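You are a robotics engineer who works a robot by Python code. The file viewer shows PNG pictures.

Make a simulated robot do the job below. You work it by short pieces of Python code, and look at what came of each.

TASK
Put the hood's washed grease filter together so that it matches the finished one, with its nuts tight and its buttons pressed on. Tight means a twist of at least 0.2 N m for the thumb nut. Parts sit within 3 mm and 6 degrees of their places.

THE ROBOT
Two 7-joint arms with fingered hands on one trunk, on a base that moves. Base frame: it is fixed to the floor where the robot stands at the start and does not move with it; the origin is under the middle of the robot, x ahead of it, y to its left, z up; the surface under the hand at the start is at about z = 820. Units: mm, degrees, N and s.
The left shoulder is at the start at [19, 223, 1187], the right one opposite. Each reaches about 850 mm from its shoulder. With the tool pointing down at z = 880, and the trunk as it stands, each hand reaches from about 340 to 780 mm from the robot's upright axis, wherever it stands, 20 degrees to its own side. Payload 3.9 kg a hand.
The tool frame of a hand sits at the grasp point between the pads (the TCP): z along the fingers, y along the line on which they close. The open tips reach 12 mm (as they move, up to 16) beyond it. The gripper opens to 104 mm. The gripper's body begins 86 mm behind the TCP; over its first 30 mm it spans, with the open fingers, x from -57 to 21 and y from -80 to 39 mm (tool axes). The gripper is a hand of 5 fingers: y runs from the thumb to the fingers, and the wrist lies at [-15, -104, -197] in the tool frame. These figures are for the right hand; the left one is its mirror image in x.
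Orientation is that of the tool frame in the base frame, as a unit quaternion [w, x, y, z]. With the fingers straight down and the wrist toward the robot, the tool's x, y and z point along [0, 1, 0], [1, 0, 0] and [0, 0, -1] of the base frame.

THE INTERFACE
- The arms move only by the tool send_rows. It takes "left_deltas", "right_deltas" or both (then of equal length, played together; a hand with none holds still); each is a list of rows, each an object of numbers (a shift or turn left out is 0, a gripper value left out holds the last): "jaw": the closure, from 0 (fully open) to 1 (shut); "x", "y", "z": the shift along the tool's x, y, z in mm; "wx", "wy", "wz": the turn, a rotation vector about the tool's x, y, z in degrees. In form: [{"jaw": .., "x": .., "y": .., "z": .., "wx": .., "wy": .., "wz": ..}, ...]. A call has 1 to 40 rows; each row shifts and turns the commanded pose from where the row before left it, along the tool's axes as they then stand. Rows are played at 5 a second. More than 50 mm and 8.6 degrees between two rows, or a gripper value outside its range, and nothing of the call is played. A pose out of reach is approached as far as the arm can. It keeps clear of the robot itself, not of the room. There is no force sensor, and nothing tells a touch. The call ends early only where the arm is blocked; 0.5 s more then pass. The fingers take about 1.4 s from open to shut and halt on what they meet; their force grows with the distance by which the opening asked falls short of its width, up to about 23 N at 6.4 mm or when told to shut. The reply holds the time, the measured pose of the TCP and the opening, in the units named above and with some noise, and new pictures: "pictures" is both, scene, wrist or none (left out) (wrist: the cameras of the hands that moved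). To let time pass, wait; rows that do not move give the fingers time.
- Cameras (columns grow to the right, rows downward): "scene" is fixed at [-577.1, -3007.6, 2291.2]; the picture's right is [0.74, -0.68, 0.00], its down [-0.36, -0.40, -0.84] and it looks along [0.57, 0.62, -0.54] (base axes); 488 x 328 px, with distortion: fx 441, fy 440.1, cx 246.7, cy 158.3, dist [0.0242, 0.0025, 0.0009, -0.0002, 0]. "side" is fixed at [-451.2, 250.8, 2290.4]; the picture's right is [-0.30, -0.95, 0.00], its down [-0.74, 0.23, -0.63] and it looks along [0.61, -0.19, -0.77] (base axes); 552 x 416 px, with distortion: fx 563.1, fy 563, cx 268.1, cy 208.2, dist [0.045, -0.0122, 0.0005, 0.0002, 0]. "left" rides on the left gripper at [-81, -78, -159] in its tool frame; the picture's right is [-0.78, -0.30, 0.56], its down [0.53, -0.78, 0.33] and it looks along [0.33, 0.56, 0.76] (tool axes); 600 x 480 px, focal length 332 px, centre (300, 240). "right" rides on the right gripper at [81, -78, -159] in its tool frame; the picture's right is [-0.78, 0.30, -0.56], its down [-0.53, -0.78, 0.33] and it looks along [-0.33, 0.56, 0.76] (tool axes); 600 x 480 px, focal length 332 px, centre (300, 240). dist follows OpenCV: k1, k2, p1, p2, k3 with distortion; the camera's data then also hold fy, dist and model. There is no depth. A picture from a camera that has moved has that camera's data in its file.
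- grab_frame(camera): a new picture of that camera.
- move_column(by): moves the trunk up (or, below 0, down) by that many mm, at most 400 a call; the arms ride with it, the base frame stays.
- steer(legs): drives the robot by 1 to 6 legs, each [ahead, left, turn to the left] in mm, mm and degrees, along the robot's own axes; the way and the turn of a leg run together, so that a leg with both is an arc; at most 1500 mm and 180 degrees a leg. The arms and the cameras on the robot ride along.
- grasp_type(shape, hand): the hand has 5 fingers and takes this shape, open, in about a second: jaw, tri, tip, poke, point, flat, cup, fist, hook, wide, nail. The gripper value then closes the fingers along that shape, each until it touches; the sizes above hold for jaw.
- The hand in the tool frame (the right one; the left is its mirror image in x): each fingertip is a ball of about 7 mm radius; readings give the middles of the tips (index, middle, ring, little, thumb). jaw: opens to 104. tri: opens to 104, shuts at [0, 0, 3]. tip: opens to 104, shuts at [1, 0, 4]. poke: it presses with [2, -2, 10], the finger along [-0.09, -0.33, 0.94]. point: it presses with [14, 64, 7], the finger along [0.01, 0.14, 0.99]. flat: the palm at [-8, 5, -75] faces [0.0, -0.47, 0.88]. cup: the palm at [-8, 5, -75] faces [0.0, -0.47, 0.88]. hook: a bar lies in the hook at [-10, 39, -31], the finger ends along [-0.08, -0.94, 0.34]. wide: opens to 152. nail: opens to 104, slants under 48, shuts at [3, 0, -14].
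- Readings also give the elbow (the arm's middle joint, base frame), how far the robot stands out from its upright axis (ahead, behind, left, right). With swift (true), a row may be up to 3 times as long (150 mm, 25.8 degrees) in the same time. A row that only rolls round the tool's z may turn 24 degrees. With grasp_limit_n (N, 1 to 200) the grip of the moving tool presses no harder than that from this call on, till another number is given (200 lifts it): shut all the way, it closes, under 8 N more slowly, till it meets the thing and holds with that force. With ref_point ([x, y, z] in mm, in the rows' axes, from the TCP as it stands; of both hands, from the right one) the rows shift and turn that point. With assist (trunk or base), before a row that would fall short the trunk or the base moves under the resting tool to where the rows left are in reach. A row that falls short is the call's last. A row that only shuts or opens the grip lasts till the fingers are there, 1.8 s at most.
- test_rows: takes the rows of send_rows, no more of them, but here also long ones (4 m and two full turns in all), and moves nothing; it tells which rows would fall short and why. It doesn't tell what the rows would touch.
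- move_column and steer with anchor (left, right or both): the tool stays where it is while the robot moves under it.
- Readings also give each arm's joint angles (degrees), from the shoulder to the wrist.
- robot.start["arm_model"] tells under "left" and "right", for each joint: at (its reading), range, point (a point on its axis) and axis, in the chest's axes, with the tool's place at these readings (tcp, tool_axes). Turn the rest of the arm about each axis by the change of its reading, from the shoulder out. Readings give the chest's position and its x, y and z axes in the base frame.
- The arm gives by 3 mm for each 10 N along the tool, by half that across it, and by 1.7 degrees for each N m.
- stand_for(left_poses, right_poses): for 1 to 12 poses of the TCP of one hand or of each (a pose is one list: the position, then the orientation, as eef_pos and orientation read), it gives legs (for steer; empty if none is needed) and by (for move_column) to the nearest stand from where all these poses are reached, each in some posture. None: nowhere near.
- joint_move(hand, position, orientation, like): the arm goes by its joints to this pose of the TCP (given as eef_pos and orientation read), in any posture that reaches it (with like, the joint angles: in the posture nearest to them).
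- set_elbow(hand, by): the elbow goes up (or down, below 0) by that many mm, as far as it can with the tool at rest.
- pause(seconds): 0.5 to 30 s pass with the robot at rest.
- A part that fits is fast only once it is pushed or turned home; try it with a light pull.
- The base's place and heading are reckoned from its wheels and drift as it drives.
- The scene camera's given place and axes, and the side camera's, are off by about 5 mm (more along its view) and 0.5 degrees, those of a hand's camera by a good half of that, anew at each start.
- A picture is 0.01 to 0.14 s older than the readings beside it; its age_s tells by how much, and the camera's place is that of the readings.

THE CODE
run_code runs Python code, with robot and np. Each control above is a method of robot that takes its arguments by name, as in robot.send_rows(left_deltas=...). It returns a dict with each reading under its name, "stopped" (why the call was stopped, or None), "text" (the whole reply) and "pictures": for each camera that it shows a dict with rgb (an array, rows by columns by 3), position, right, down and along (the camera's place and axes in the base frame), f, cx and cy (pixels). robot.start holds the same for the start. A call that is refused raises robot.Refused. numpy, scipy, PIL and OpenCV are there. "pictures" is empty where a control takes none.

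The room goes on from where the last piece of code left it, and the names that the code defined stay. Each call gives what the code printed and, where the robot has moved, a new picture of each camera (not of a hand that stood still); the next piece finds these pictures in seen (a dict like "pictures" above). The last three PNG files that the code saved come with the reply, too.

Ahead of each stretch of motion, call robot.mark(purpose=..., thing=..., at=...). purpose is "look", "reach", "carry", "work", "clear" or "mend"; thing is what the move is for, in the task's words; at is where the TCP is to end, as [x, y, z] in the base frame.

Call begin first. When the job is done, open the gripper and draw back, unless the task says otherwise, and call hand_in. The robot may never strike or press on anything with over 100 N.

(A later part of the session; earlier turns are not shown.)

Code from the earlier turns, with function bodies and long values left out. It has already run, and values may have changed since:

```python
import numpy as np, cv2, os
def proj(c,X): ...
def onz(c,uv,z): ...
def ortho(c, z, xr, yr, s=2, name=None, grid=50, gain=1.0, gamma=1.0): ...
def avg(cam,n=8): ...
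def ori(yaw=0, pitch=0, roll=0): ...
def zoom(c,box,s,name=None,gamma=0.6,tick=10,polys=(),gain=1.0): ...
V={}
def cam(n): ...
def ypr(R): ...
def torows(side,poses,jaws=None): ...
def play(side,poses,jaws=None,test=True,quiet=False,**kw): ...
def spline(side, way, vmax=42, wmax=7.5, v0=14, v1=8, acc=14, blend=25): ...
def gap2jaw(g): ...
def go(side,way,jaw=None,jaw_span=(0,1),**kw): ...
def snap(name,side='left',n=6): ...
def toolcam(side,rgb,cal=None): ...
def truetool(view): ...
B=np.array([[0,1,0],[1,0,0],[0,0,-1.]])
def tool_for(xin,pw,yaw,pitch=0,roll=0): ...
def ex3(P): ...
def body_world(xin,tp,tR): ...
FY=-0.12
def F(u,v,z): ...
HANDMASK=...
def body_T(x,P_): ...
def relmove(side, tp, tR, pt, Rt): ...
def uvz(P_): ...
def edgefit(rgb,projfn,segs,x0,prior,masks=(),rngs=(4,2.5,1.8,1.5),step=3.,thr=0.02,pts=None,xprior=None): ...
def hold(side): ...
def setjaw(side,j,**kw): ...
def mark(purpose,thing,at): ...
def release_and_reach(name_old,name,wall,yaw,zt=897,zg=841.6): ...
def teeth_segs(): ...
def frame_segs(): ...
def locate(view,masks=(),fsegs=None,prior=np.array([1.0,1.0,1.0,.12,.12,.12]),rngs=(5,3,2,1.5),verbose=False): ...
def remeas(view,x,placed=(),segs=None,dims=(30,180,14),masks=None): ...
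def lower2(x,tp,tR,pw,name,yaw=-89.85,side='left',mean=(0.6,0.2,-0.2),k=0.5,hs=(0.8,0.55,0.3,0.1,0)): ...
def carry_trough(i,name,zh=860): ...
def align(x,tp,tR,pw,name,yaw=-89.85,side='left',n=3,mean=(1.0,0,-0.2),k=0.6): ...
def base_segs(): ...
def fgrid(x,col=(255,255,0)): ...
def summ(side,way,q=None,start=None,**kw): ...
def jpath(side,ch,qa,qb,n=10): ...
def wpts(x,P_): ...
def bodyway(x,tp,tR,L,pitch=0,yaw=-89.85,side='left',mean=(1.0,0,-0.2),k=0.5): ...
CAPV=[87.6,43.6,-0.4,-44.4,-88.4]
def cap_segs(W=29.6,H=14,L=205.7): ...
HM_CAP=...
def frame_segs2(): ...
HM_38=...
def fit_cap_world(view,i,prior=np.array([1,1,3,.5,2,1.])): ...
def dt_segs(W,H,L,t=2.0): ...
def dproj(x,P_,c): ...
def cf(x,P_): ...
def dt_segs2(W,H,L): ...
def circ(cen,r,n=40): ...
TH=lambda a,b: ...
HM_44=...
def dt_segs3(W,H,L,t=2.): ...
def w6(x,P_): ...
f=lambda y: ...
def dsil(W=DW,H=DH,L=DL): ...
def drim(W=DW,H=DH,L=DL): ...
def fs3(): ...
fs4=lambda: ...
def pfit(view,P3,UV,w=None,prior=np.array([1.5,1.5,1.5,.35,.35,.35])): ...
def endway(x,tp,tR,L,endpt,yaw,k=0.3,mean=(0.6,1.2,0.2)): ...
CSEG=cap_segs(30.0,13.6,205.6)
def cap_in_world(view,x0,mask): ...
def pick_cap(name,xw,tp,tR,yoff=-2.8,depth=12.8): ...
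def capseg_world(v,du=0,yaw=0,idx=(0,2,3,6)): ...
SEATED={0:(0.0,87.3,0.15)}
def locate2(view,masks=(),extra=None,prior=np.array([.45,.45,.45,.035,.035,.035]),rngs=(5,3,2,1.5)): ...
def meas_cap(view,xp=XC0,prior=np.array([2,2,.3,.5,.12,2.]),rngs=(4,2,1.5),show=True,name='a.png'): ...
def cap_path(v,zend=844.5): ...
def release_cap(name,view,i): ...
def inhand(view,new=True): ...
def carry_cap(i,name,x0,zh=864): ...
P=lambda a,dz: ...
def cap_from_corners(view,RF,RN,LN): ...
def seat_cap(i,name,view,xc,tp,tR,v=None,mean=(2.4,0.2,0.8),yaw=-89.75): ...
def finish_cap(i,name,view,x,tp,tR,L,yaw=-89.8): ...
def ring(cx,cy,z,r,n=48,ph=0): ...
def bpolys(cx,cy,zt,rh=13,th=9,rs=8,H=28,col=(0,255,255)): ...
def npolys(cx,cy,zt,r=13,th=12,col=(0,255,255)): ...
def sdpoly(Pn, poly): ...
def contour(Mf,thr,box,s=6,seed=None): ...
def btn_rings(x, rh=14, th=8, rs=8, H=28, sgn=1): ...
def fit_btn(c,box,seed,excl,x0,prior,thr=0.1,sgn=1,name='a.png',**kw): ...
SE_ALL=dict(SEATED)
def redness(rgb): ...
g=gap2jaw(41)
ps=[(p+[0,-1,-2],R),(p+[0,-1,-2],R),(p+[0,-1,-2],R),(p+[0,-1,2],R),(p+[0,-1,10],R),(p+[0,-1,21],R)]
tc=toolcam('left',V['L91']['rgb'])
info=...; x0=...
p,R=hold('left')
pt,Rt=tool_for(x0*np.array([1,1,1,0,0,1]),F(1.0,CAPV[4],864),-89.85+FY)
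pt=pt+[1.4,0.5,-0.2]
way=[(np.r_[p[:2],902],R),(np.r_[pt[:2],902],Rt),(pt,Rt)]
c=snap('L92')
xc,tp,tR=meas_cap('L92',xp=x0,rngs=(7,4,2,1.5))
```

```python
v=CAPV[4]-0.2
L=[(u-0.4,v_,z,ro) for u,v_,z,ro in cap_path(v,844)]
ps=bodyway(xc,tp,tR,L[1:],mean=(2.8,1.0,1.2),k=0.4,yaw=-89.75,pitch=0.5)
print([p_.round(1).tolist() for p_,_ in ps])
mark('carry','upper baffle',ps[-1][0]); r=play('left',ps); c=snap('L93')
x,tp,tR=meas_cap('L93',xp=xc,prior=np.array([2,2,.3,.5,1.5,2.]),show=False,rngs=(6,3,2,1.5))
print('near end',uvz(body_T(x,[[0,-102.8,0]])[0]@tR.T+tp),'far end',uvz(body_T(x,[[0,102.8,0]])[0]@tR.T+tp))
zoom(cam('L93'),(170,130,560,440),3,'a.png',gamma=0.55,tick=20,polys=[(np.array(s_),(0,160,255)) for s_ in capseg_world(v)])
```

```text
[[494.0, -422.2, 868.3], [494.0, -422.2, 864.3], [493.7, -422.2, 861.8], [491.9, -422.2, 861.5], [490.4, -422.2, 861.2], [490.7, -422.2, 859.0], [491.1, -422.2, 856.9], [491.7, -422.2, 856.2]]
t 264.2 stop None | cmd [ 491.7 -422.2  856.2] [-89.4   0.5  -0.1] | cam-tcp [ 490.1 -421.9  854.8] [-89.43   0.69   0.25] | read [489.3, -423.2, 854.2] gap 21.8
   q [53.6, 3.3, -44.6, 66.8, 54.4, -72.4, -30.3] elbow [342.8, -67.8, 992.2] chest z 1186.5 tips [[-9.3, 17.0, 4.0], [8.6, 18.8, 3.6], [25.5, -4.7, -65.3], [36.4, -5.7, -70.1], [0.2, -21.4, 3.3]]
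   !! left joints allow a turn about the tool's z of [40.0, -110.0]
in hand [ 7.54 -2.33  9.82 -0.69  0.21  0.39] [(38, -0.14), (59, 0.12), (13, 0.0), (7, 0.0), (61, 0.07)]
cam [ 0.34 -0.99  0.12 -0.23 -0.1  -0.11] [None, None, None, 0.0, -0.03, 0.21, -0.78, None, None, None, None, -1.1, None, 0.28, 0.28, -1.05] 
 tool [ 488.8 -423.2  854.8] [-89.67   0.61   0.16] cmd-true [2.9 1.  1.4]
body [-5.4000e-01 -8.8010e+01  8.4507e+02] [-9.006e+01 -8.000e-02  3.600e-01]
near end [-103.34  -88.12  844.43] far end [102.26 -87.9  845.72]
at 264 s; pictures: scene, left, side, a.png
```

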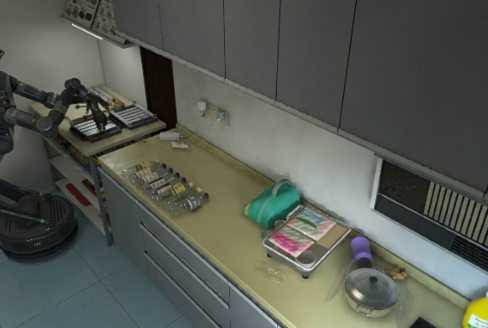

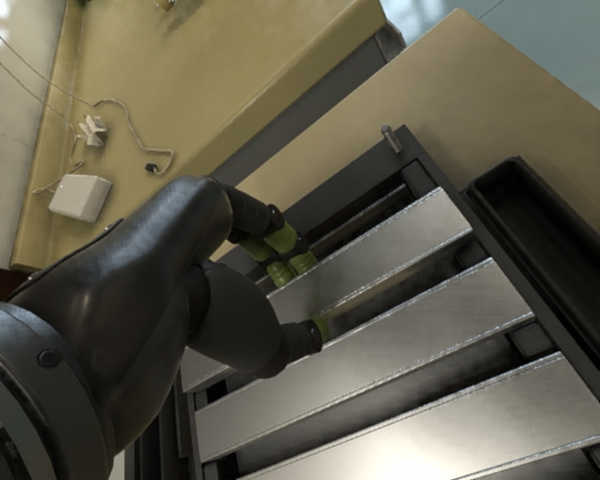

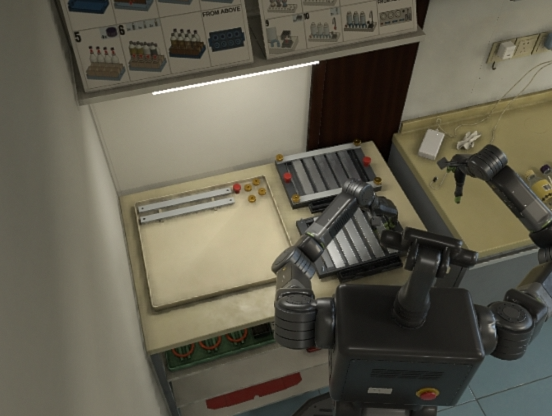

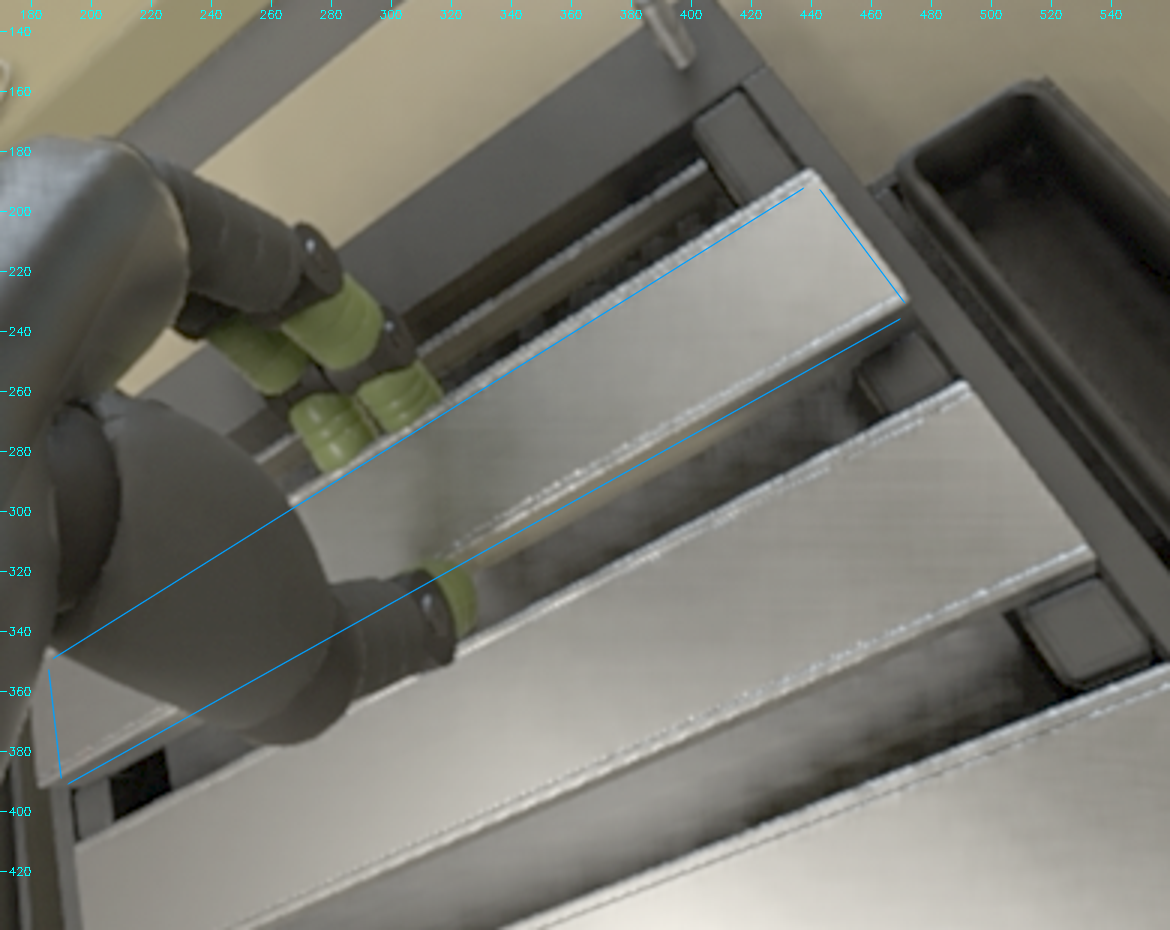

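```python
release_cap('upper baffle','L94',4)
c=avg('side',4); zoom(c,(270,130,420,290),7,'b.png',gamma=0.8,tick=20)
```

```text
t 266.8 stop None | cmd [ 492.  -424.2  884.2] [-89.4   0.5  -0.1] | cam-tcp [ 489.6 -422.3  883.1] [-89.39   0.68   0.16] | read [489.2, -422.5, 882.3] gap 38.1
   q [55.6, 3.5, -43.9, 69.1, 54.9, -75.5, -28.1] elbow [346.9, -71.3, 1006.3] chest z 1186.5 tips [[-8.4, 25.4, 4.2], [9.3, 26.6, 3.5], [25.3, -6.6, -57.1], [36.0, -7.3, -64.1], [-0.3, -26.8, 3.2]]
   !! left joints allow a turn about the tool's z of [40.0, -110.0]
cam [ 0.97 -1.6   1.75 -0.06 -0.04 -0.26] [None, None, None, -0.02, -0.48, 0.23, 0.21, None, None, None, None, 0.27, None, 0.15, 0.46, None] 
 tool [ 488.5 -424.4  881.8] [-89.63   0.75   0.25] cmd-true [3.5 0.2 2.4]
cap 4 du dv dz yaw pitch roll [-0.19  0.72  2.5   0.48  0.6   0.71] [(66, 0.06), (13, -0.02), (11, 0.03), (60, -0.03)]
as seated [-0.44 -0.36  0.    0.22 -0.   -0.  ] [(67, -0.06), (13, -0.02), (0, None), (60, 0.07)]
at 267 s; pictures: scene, left, side, a.png, b.png
```

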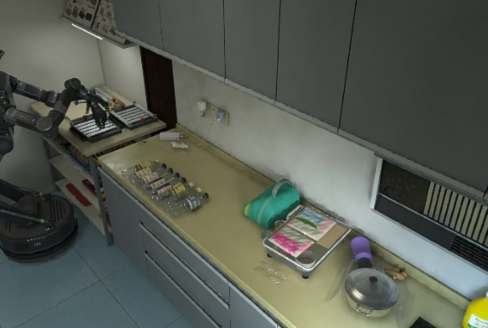

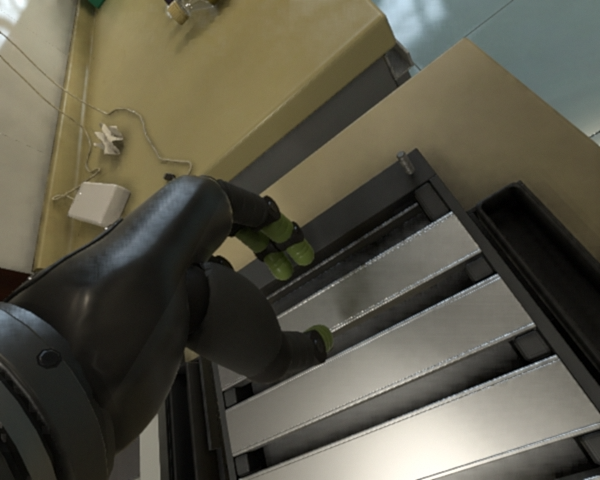

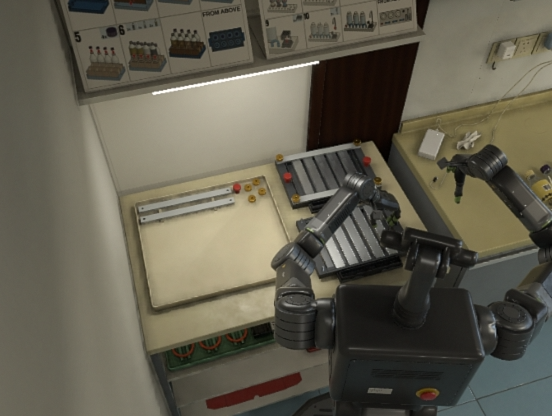

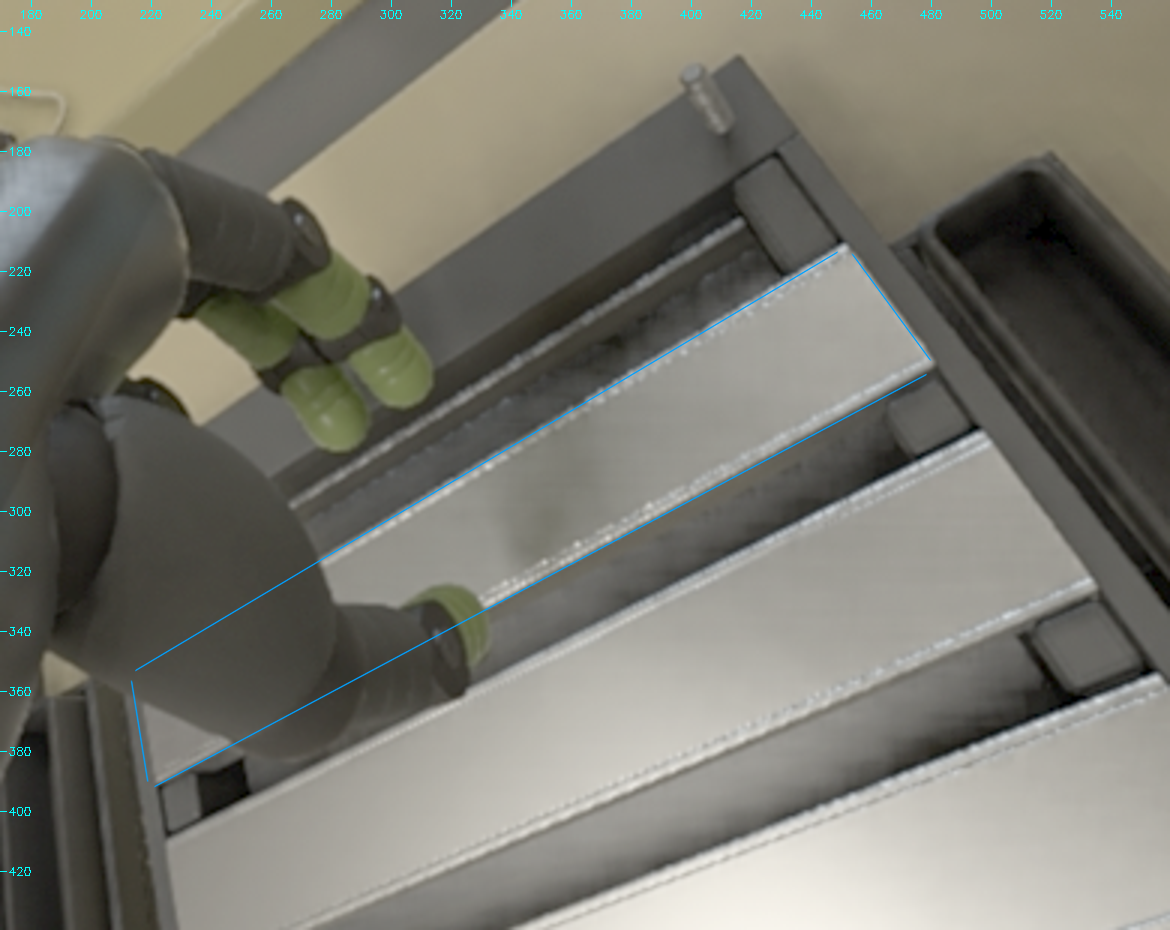

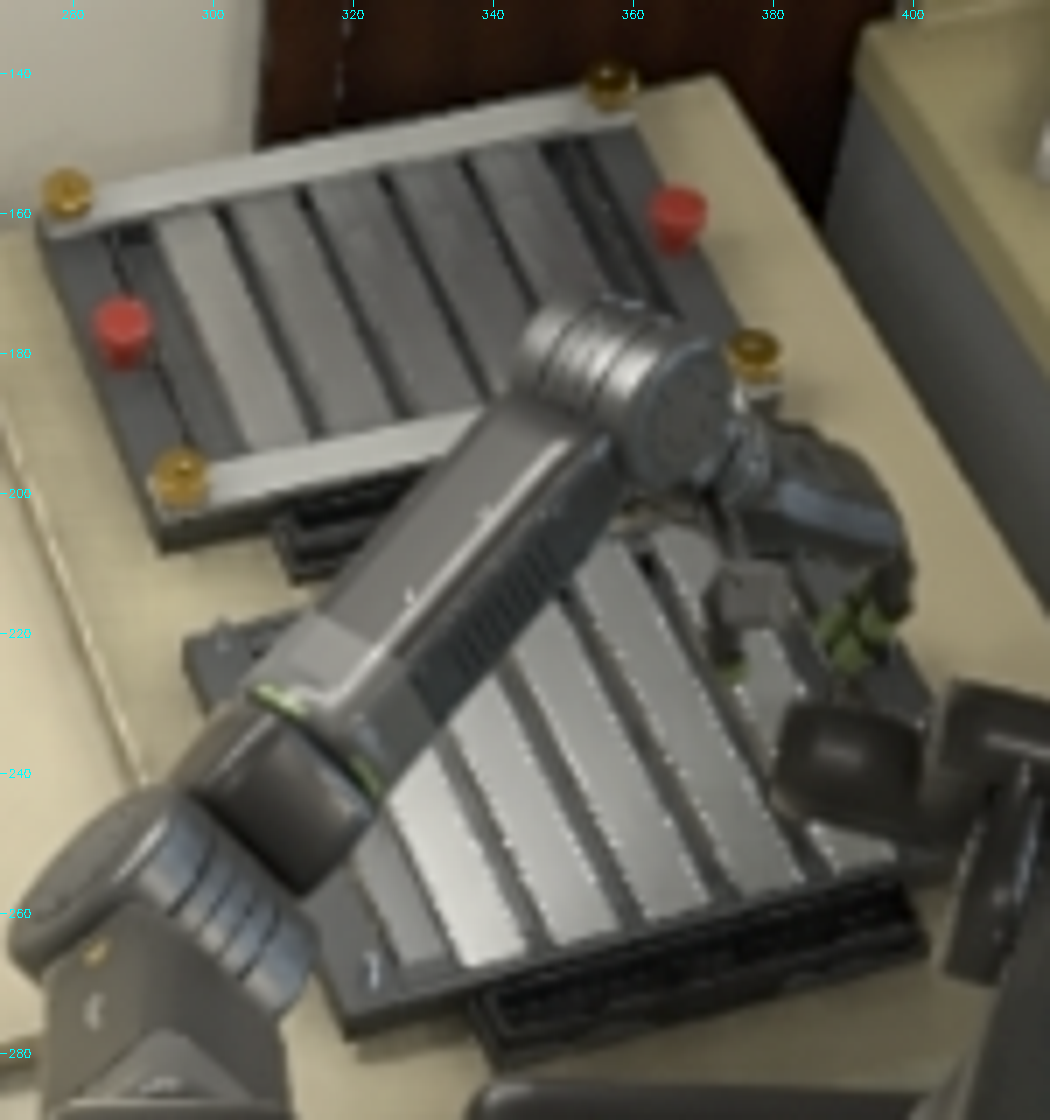

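```python
print(B,CSEG)
p,R=hold('left')
Rt=ori(-1,-2.5); pt=np.array([764.5,154.5,864.])
way=[(np.r_[p[:2]+[6,10],908],R),(np.r_[pt[:2],900],Rt),(pt,Rt)]
q1,e1=summ('left',way)
Rn=ori(0,-2.5)
q2,e2=summ('left',[(np.array([764.5,154.5,905]),Rt),(np.array([400,-333,905]),Rn),(np.array([400,-333,865]),Rn)],q=q1,start=e1)
for pit in (-2.5,-4,-6):
    Rf=ori(-1,pit)
    q3,e3=summ('left',[(np.array([811,154,875]),Rf),(np.array([811,154,841]),Rf)],q=q1,start=e1)
    print(robot.test_rows(left_deltas=torows('left',[(pt,Rt),(np.array([811,154,875]),Rf),(np.array([811,154,841]),Rf)]))['text'])
```

```text
[[ 0.  1.  0.]
 [ 1.  0.  0.]
 [ 0.  0. -1.]] [([15.0, -100.8, 13.6], [15.0, 100.8, 13.6]), ([-15.0, -100.8, 0], [-15.0, 100.8, 0]), ([-13.0, -102.8, 13.6], [13.0, -102.8, 13.6]), ([-13.0, 102.8, 13.6], [13.0, 102.8, 13.6]), ([-15.0, -102.8, 1.5], [-15.0, -102.8, 12.1]), ([-15.0, 102.8, 1.5], [-15.0, 102.8, 12.1]), ([-15.0, -100.8, 13.6], [-15.0, 100.8, 13.6])]
rows 19 max y 168.0 end [ 350.  154. 1043.] clear wall,table,chest [139.  76.  55.] jm 27.0 err 0.0 [ 52.  43. -15.  44.  40. -56.  -2.]
rows 19 max y 180.0 end [228. -65. 901.] clear wall,table,chest [130.  17.  -1.] jm 1.0 err 0.0 [  29.   -3.  -48.  106.  -19. -110.   59.]
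rows 5 max y 144.0 end [ 402.   80. 1114.] clear wall,table,chest [139. 115. 133.] jm 0.0 err 23.0 [ 74.  33. -38.   2.  61. -39. -22.]
left hand would fall short: row 2, 3 (row 2: the arm is stretched; short by 7.0 mm and 0.0 degrees; the last pose is in reach with the trunk moved by -50.0 mm; with assist the robot looks for a place from which the rows are in reach)
left fingertips at the last pose, as now bent (base frame): [[838.0, 142.0, 838.0], [839.0, 160.0, 838.0], [804.0, 177.0, 897.0], [802.0, 188.0, 904.0], [786.0, 153.0, 837.0]]
rows 5 max y 145.0 end [ 399.   85. 1109.] clear wall,table,chest [139. 112. 134.] jm 2.0 err 17.7 [ 73.  34. -41.   4.  65. -38. -22.]
left hand would fall short: row 3 (row 3: the arm is stretched; short by 31.0 mm and 0.0 degrees; the last pose is in reach with the trunk moved by -150.0 mm; with assist the robot looks for a place from which the rows are in reach)
left fingertips at the last pose, as now bent (base frame): [[838.0, 142.0, 839.0], [839.0, 160.0, 839.0], [803.0, 177.0, 897.0], [801.0, 188.0, 904.0], [786.0, 153.0, 836.0]]
rows 5 max y 147.0 end [ 389.  108. 1092.] clear wall,table,chest [139. 108. 140.] jm 10.0 err 13.2 [ 68.  37. -45.  14.  66. -37. -15.]
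left hand would fall short: row 3 (row 3: the arm is stretched; short by 16.0 mm and 0.0 degrees; the last pose is in reach with the trunk moved by -150.0 mm; with assist the robot looks for a place from which the rows are in reach)
left fingertips at the last pose, as now bent (base frame): [[839.0, 142.0, 840.0], [839.0, 160.0, 840.0], [801.0, 177.0, 897.0], [798.0, 188.0, 904.0], [786.0, 153.0, 835.0]]
at 267 s; pictures: scene, side
```

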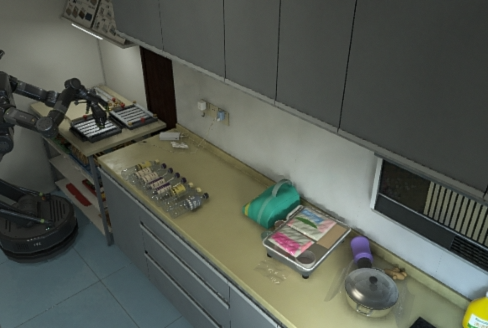

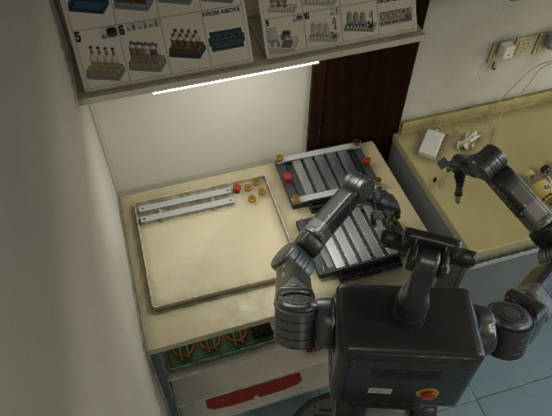

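```python
mark('reach','clamp bar',pt)
r=go('left',way,jaw=gap2jaw(33),jaw_span=(0.3,0.6),v0=12,acc=10,v1=7,vmax=42,blend=[8,18])
c=snap('L95'); zoom(c,(0,0,600,480),2,'a.png',gamma=0.8,tick=50)
```

```text
t 271.9 stop None | cmd [764.5 154.5 864. ] [-1.  -2.5 -0. ] | cam-tcp [764.8 152.1 864.7] [-1.4  -2.81  0.11] | read [765.5, 152.3, 865.1] gap 32.9
   q [50.4, 43.1, -15.4, 46.6, 40.3, -56.2, -1.2] elbow [345.7, 162.8, 1038.6] chest z 1187.8 tips [[-8.5, 23.8, 4.5], [8.9, 22.9, 4.5], [24.7, -6.9, -55.2], [35.5, -9.2, -60.7], [0.2, -24.9, 2.6]]
   !! left joints allow a turn about the tool's z of [20.0, -70.0]
at 272 s; pictures: scene, left, side, a.png
```

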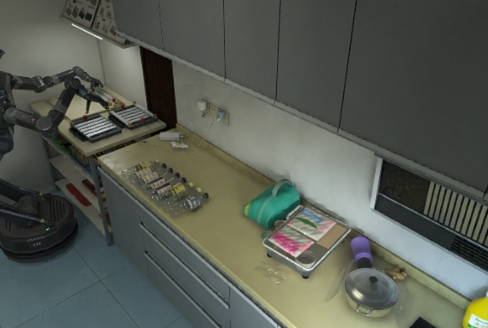

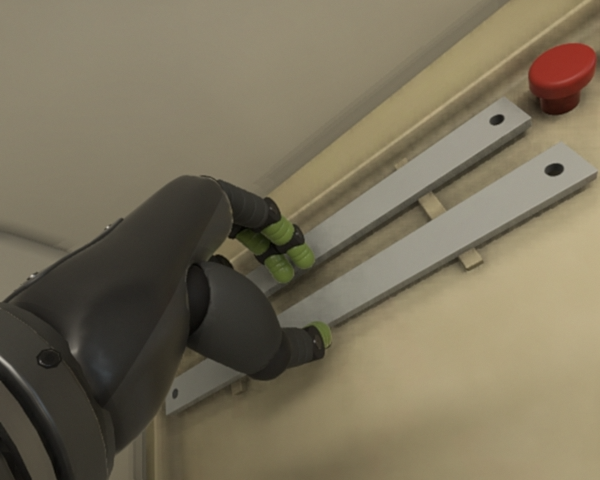

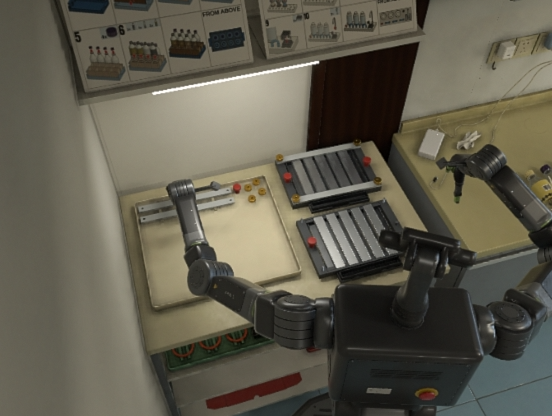

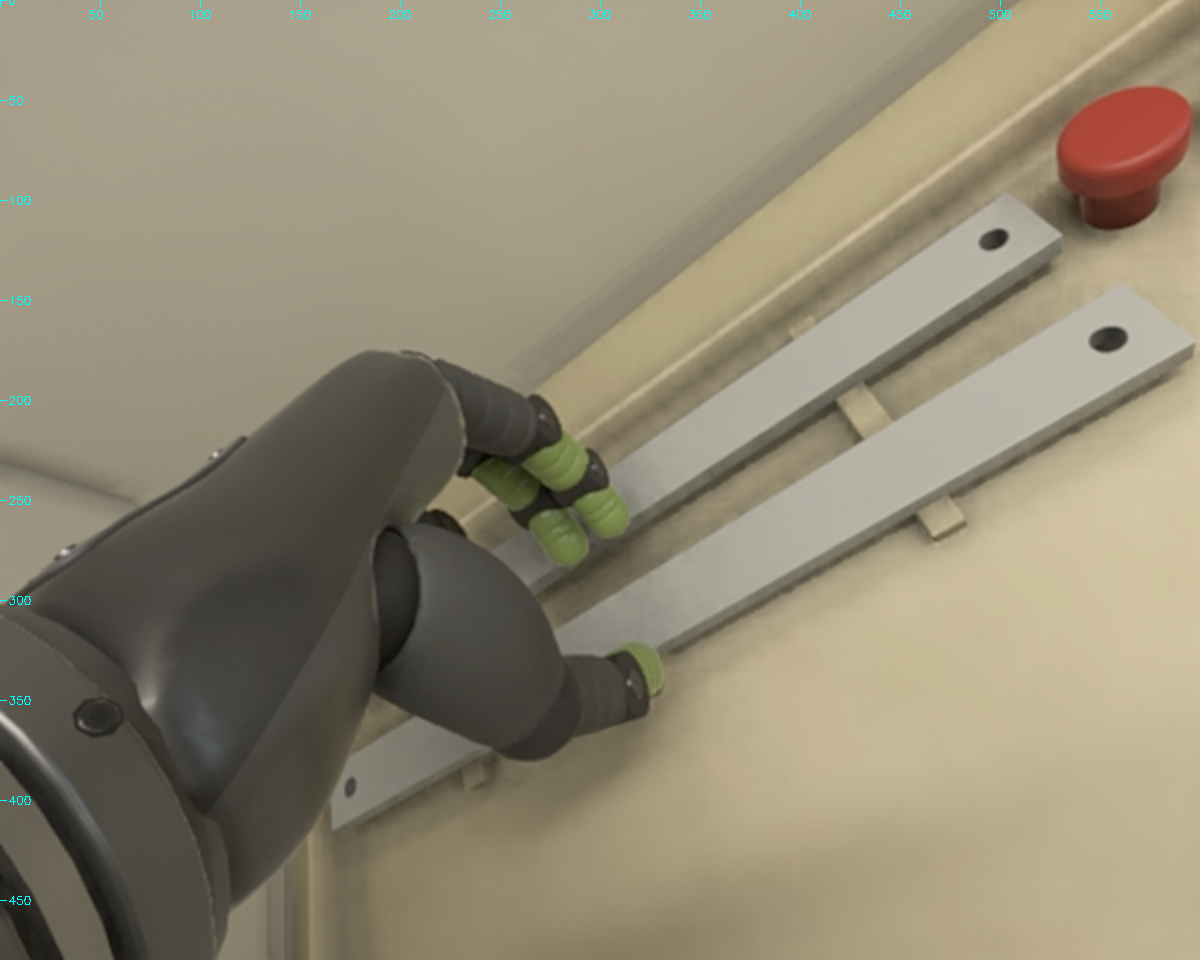

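```python
c=cam('L95')
def blob(rgb,uv,r,sign=-1,frac=0.5):
    # centroid and outline of a dark blob
    g=(rgb.astype(float)).mean(-1)*sign; x0,y0=int(uv[0]-r),int(uv[1]-r); box=(x0,y0,x0+2*r+1,y0+2*r+1)
    sub=g[box[1]:box[3],box[0]:box[2]]; inner=g[int(round(uv[1])),int(round(uv[0]))]; rim=np.median(np.r_[sub[0],sub[-1],sub[:,0],sub[:,-1]])
    Pn=contour(g,rim+(inner-rim)*frac,box,s=8,seed=uv); e=cv2.fitEllipse(Pn.astype(np.float32)); return np.array(e[0]),Pn
for nm,uv,r_ in (('R',(554,169),13),('L',(175,393.5),7),('fR',(497,119),10)):
    ce,Pn=blob(c['rgb'],uv,r_,frac=0.4); W_=np.array([onz(c,p_,843.4) for p_ in Pn]); m=onz(c,ce,843.4)
    print(nm,ce.round(2),m.round(2),'r',np.linalg.norm(W_[:,:2]-m[:2],axis=1).mean().round(2),np.ptp(W_[:,:2],axis=0).round(1))
zoom(c,(470,80,600,210),8,'a.png',gamma=0.9,tick=10); zoom(c,(150,350,260,430),9,'b.png',gamma=0.9,tick=10)
ortho(c,843.4,(735,850),(-20,325),s=3.5,name='c.png',grid=20,gamma=0.9)
```

```text
R [553.81 169.28] [760.51   8.29 843.4 ] r 3.8 [7.6 7.7]
L [174.7  393.19] [766.27 301.26 843.4 ] r 3.67 [7.4 7.2]
fR [496.57 119.37] [806.73   7.38 843.4 ] r 3.76 [7.5 7.6]
at 272 s; pictures: a.png, b.png, c.png
```

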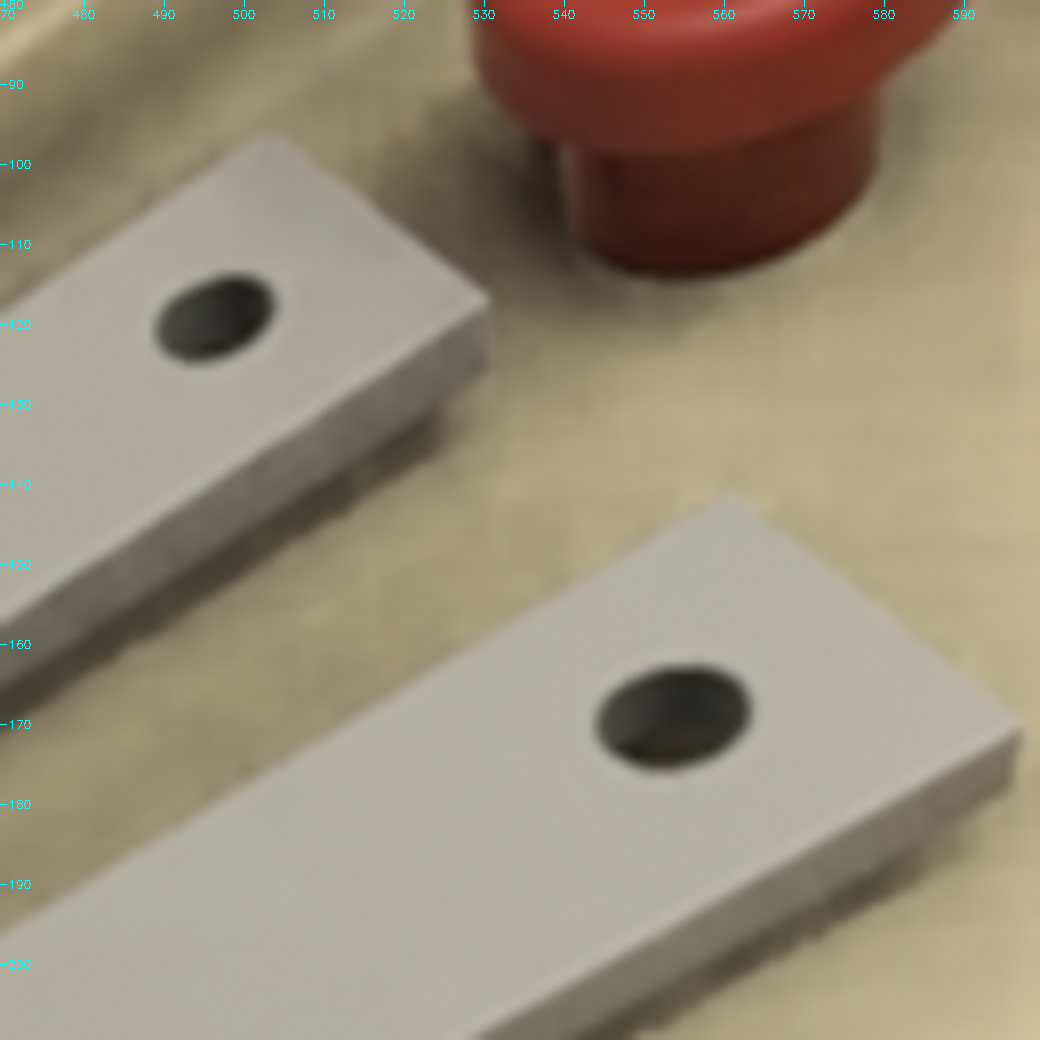

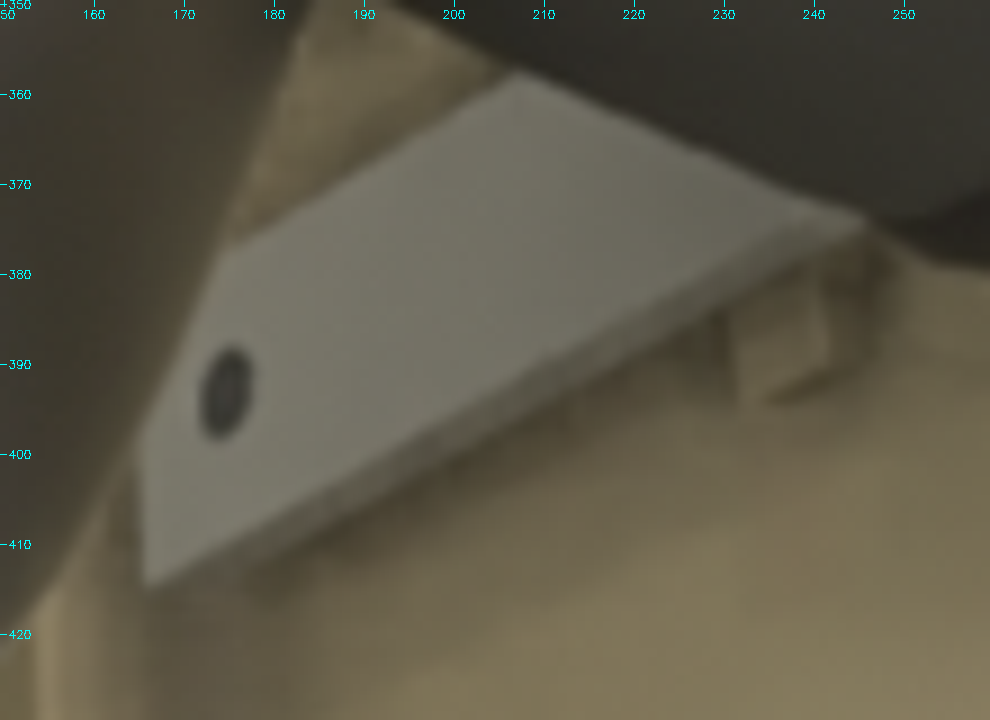

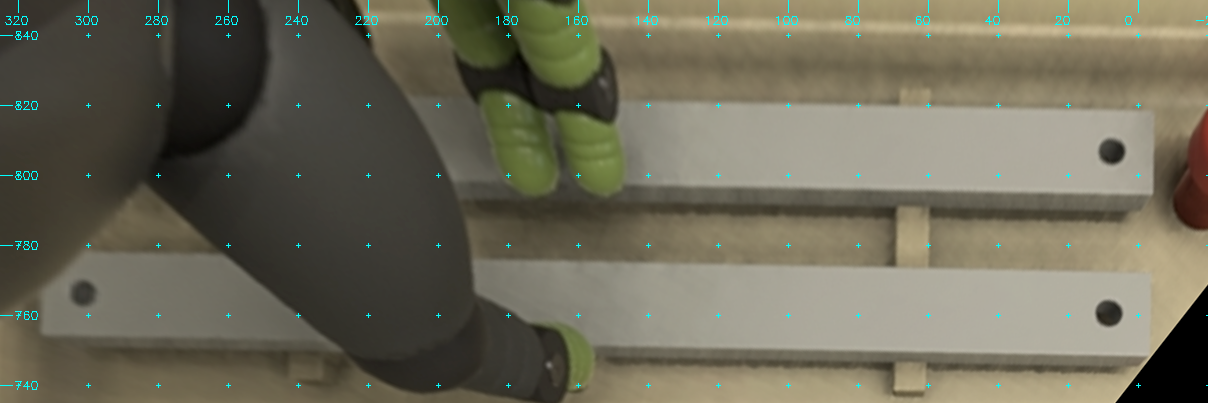

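```python
BW,BL,BH,BS=24.,315.,7.,145.5
def barsegs(): return [([BW/2,-BL/2+2,BH],[BW/2,BL/2-2,BH]),([-BW/2,-BL/2+2,BH],[-BW/2,BL/2-2,BH]),([-BW/2,-BL/2+2,0],[-BW/2,BL/2-2,0]),([-BW/2+2,-BL/2,BH],[BW/2-2,-BL/2,BH]),([-BW/2+2,BL/2,BH],[BW/2-2,BL/2,BH])]
HOLES=np.array([[0,-BS,BH],[0,BS,BH]])
tc=toolcam('left',V['L95']['rgb'])
f=lambda x,P_:proj(tc,body_T(x,P_))
sg=barsegs()
xb_,info=edgefit(tc['rgb'],f,[sg[0],sg[1],sg[3],sg[4]],np.array([2.5,0,27,2.5,0,0]),np.array([5,5,3,.4,.3,2.]),[HM_38],step=3,rngs=(2.5,1.5),pts=(HOLES,[[553.81,169.28],[174.7,393.19]]),thr=0.01)
print(xb_.round(2),info)
tp,tR=truetool('L95'); print(body_world(xb_,tp,tR))
zoom(tc,(150,80,600,430),2.7,'a.png',gamma=0.9,tick=20,polys=[(body_T(xb_,s_),(255,0,0)) for s_ in sg])
```

```text
[ 1.68 -3.26 27.48  2.61  0.18 -0.41] [(74, 0.04), (77, -0.03), (6, -0.01), (2, 0.0), [-0.1, 0.1, 0.1, 0.0]]
(array([762.97342935, 153.89007688, 837.14594495]), array([-0.97885674, -0.19798076,  0.2776449 ]))
at 272 s; pictures: a.png
```

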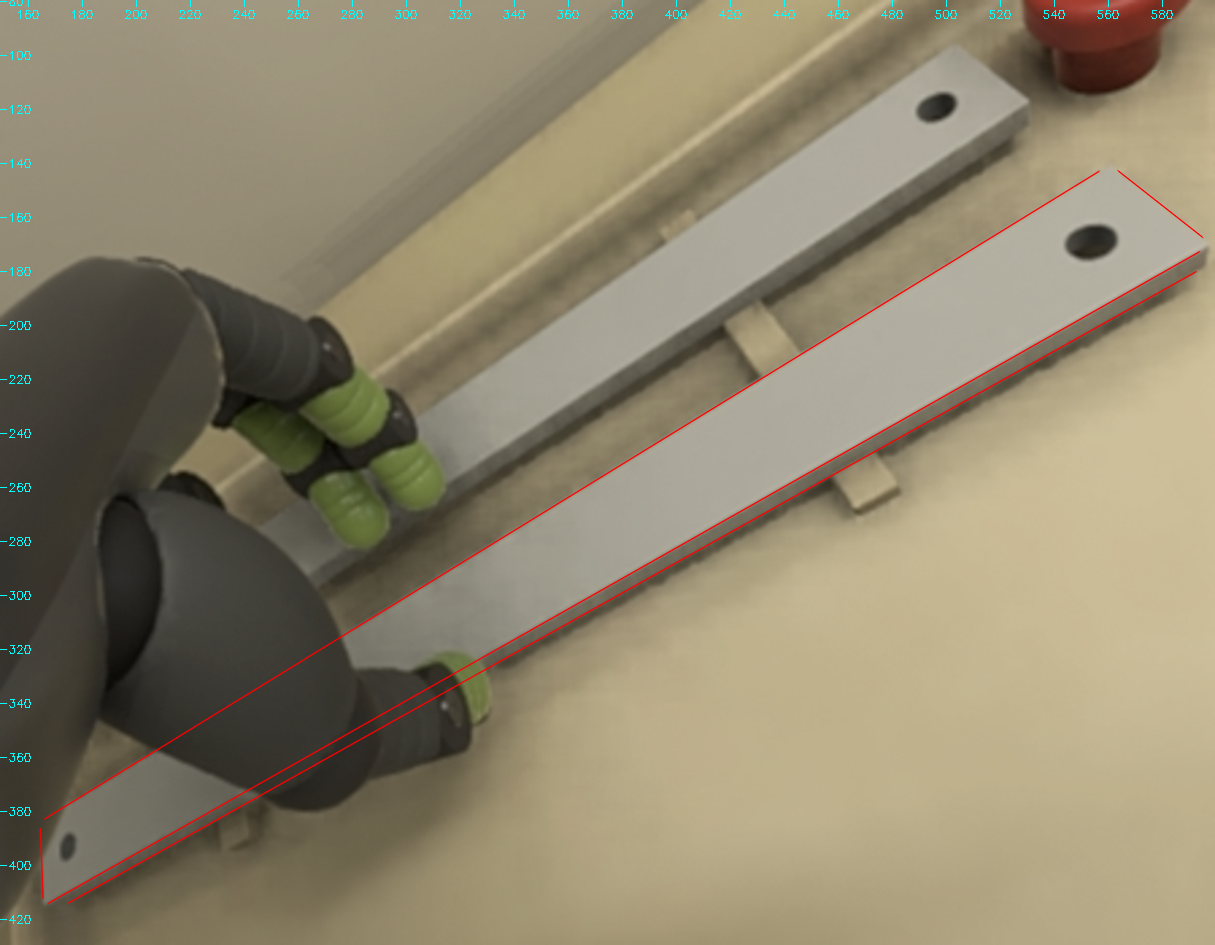

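```python
pw,a=body_world(xb_,tp,tR)
pt_,Rt_=tool_for(np.array([1.7,-0.7,4.3,2.5,0,0]),pw,a[0],0,0)
pt,Rt=relmove('left',tp,tR,pt_,Rt_); Rt=ori(ypr(Rt)[0],-2.3,0); print(pt.round(1),ypr(Rt).round(2))
mark('reach','clamp bar',pt)
ps=spline('left',[(np.r_[pt[:2],853],Rt),(pt,Rt)],v0=6,acc=3,v1=3,vmax=8,blend=4)
r=play('left',ps,[gap2jaw(29)]*len(ps),quiet=True)
snap('L96',n=3)
setjaw('left',1.0,grasp_limit_n=20)
c=snap('L97'); tc=toolcam('left',V['L97']['rgb'])
zoom(c,(150,80,600,430),2.7,'a.png',gamma=0.9,tick=20); zoom(c,(240,220,360,360),7,'b.png',gamma=0.8,tick=10)
```

```text
[763.1 154.6 840.7] [-0.58 -2.3   0.  ]
t 274.1 stop None | cmd [763.1 154.6 840.7] [-0.6 -2.3  0. ] | cam-tcp [764.6 151.7 841.2] [-0.92 -2.32  0.4 ] | read [765.0, 152.9, 841.6] gap 20.7
   q [50.0, 41.8, -15.6, 43.3, 39.8, -53.4, -1.9] elbow [351.4, 151.8, 1039.0] chest z 1187.7 tips [[-8.7, 15.2, 4.0], [8.9, 15.9, 3.0], [25.0, -7.4, -58.6], [36.8, -7.5, -64.3], [0.0, -18.5, 2.6]]
   !! left joints allow a turn about the tool's z of [20.0, -60.0]
at 274 s; pictures: scene, left, side, a.png, b.png
```

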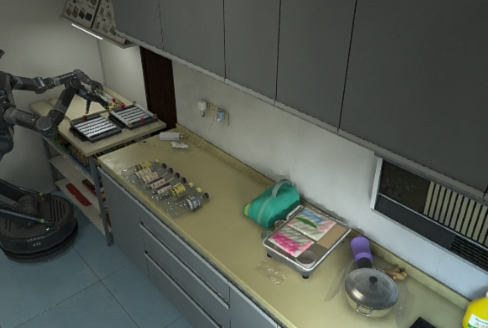

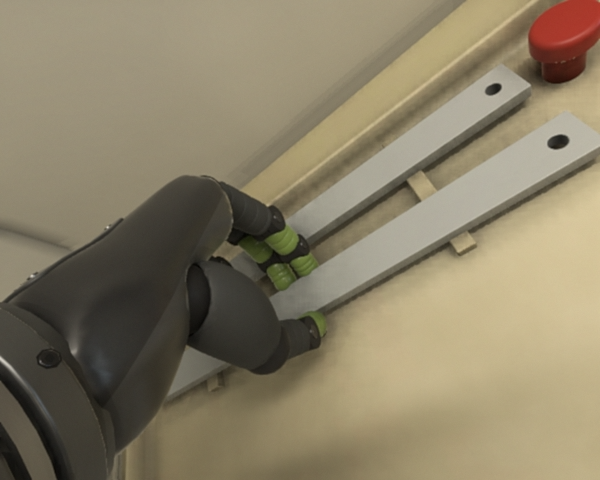

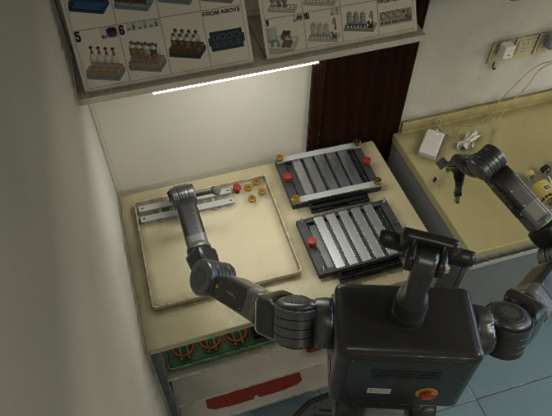

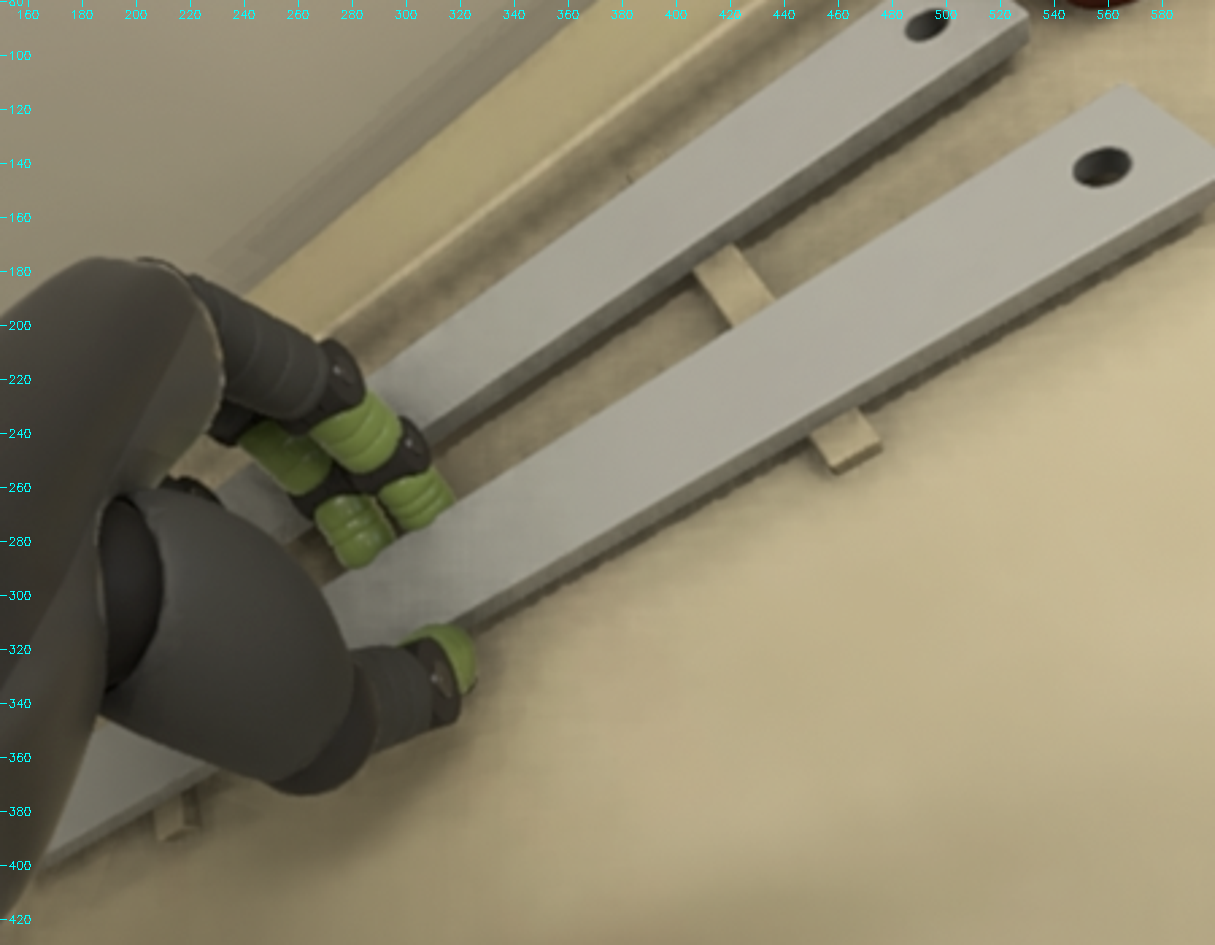

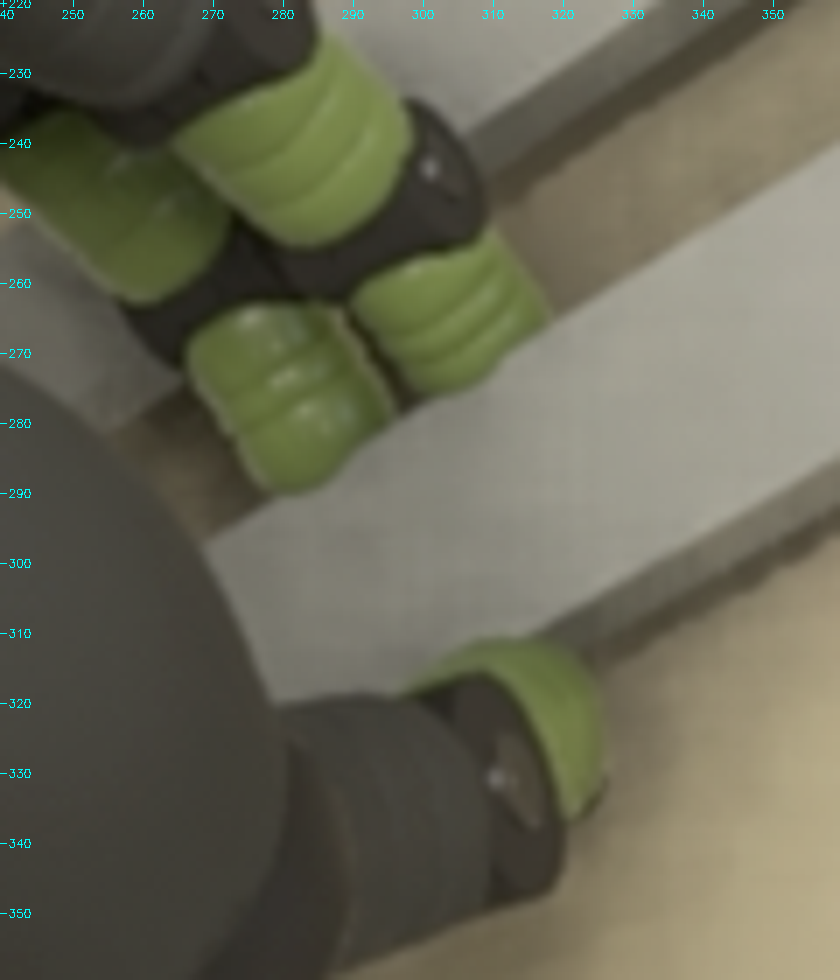

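```python
def meas_bar(view,xp,prior=np.array([2,2,2,.5,.6,2.]),rngs=(4,2.5,1.5),mask=None,name='a.png',hole=True,thr=0.01):
    tc=toolcam('left',V[view]['rgb']); f=lambda x,P_:proj(tc,body_T(x,P_)); sg=barsegs()
    mask=HM_CAP if mask is None else mask; pts=None
    if hole:
        ce,Pn=blob(tc['rgb'],f(xp,HOLES[:1])[0] if hole is True else hole,16,frac=0.45); pts=(HOLES[:1],[ce]); print('hole px',ce.round(2),np.ptp(Pn,axis=0).round(1))
    x,info=edgefit(tc['rgb'],f,[sg[0],sg[1],sg[3]],xp,prior,[mask],step=3,rngs=rngs,pts=pts,thr=thr)
    print('bar in hand',x.round(2),info)
    if name: zoom(tc,(150,80,600,430),2.7,name,gamma=0.8,tick=20,polys=[(body_T(x,s_),(255,0,0)) for s_ in sg])
    return x
xbar=meas_bar('L97',np.array([1.7,-1.5,4.3,2.3,0,0]),hole=(557.8,141))
tp,tR=truetool('L97'); print(body_world(xbar,tp,tR))
```

```text
hole px [557.82 141.54] [21.5 14.9]
bar in hand [ 0.63 -1.71  3.98  2.28  0.07  0.17] [(51, -0.01), (68, 0.02), (4, 0.03), [-0.1, 0.1]]
(array([763.02955134, 152.33707372, 837.20188866]), array([-1.07240241, -0.04203763,  0.47177916]))
at 274 s; pictures: a.png
```

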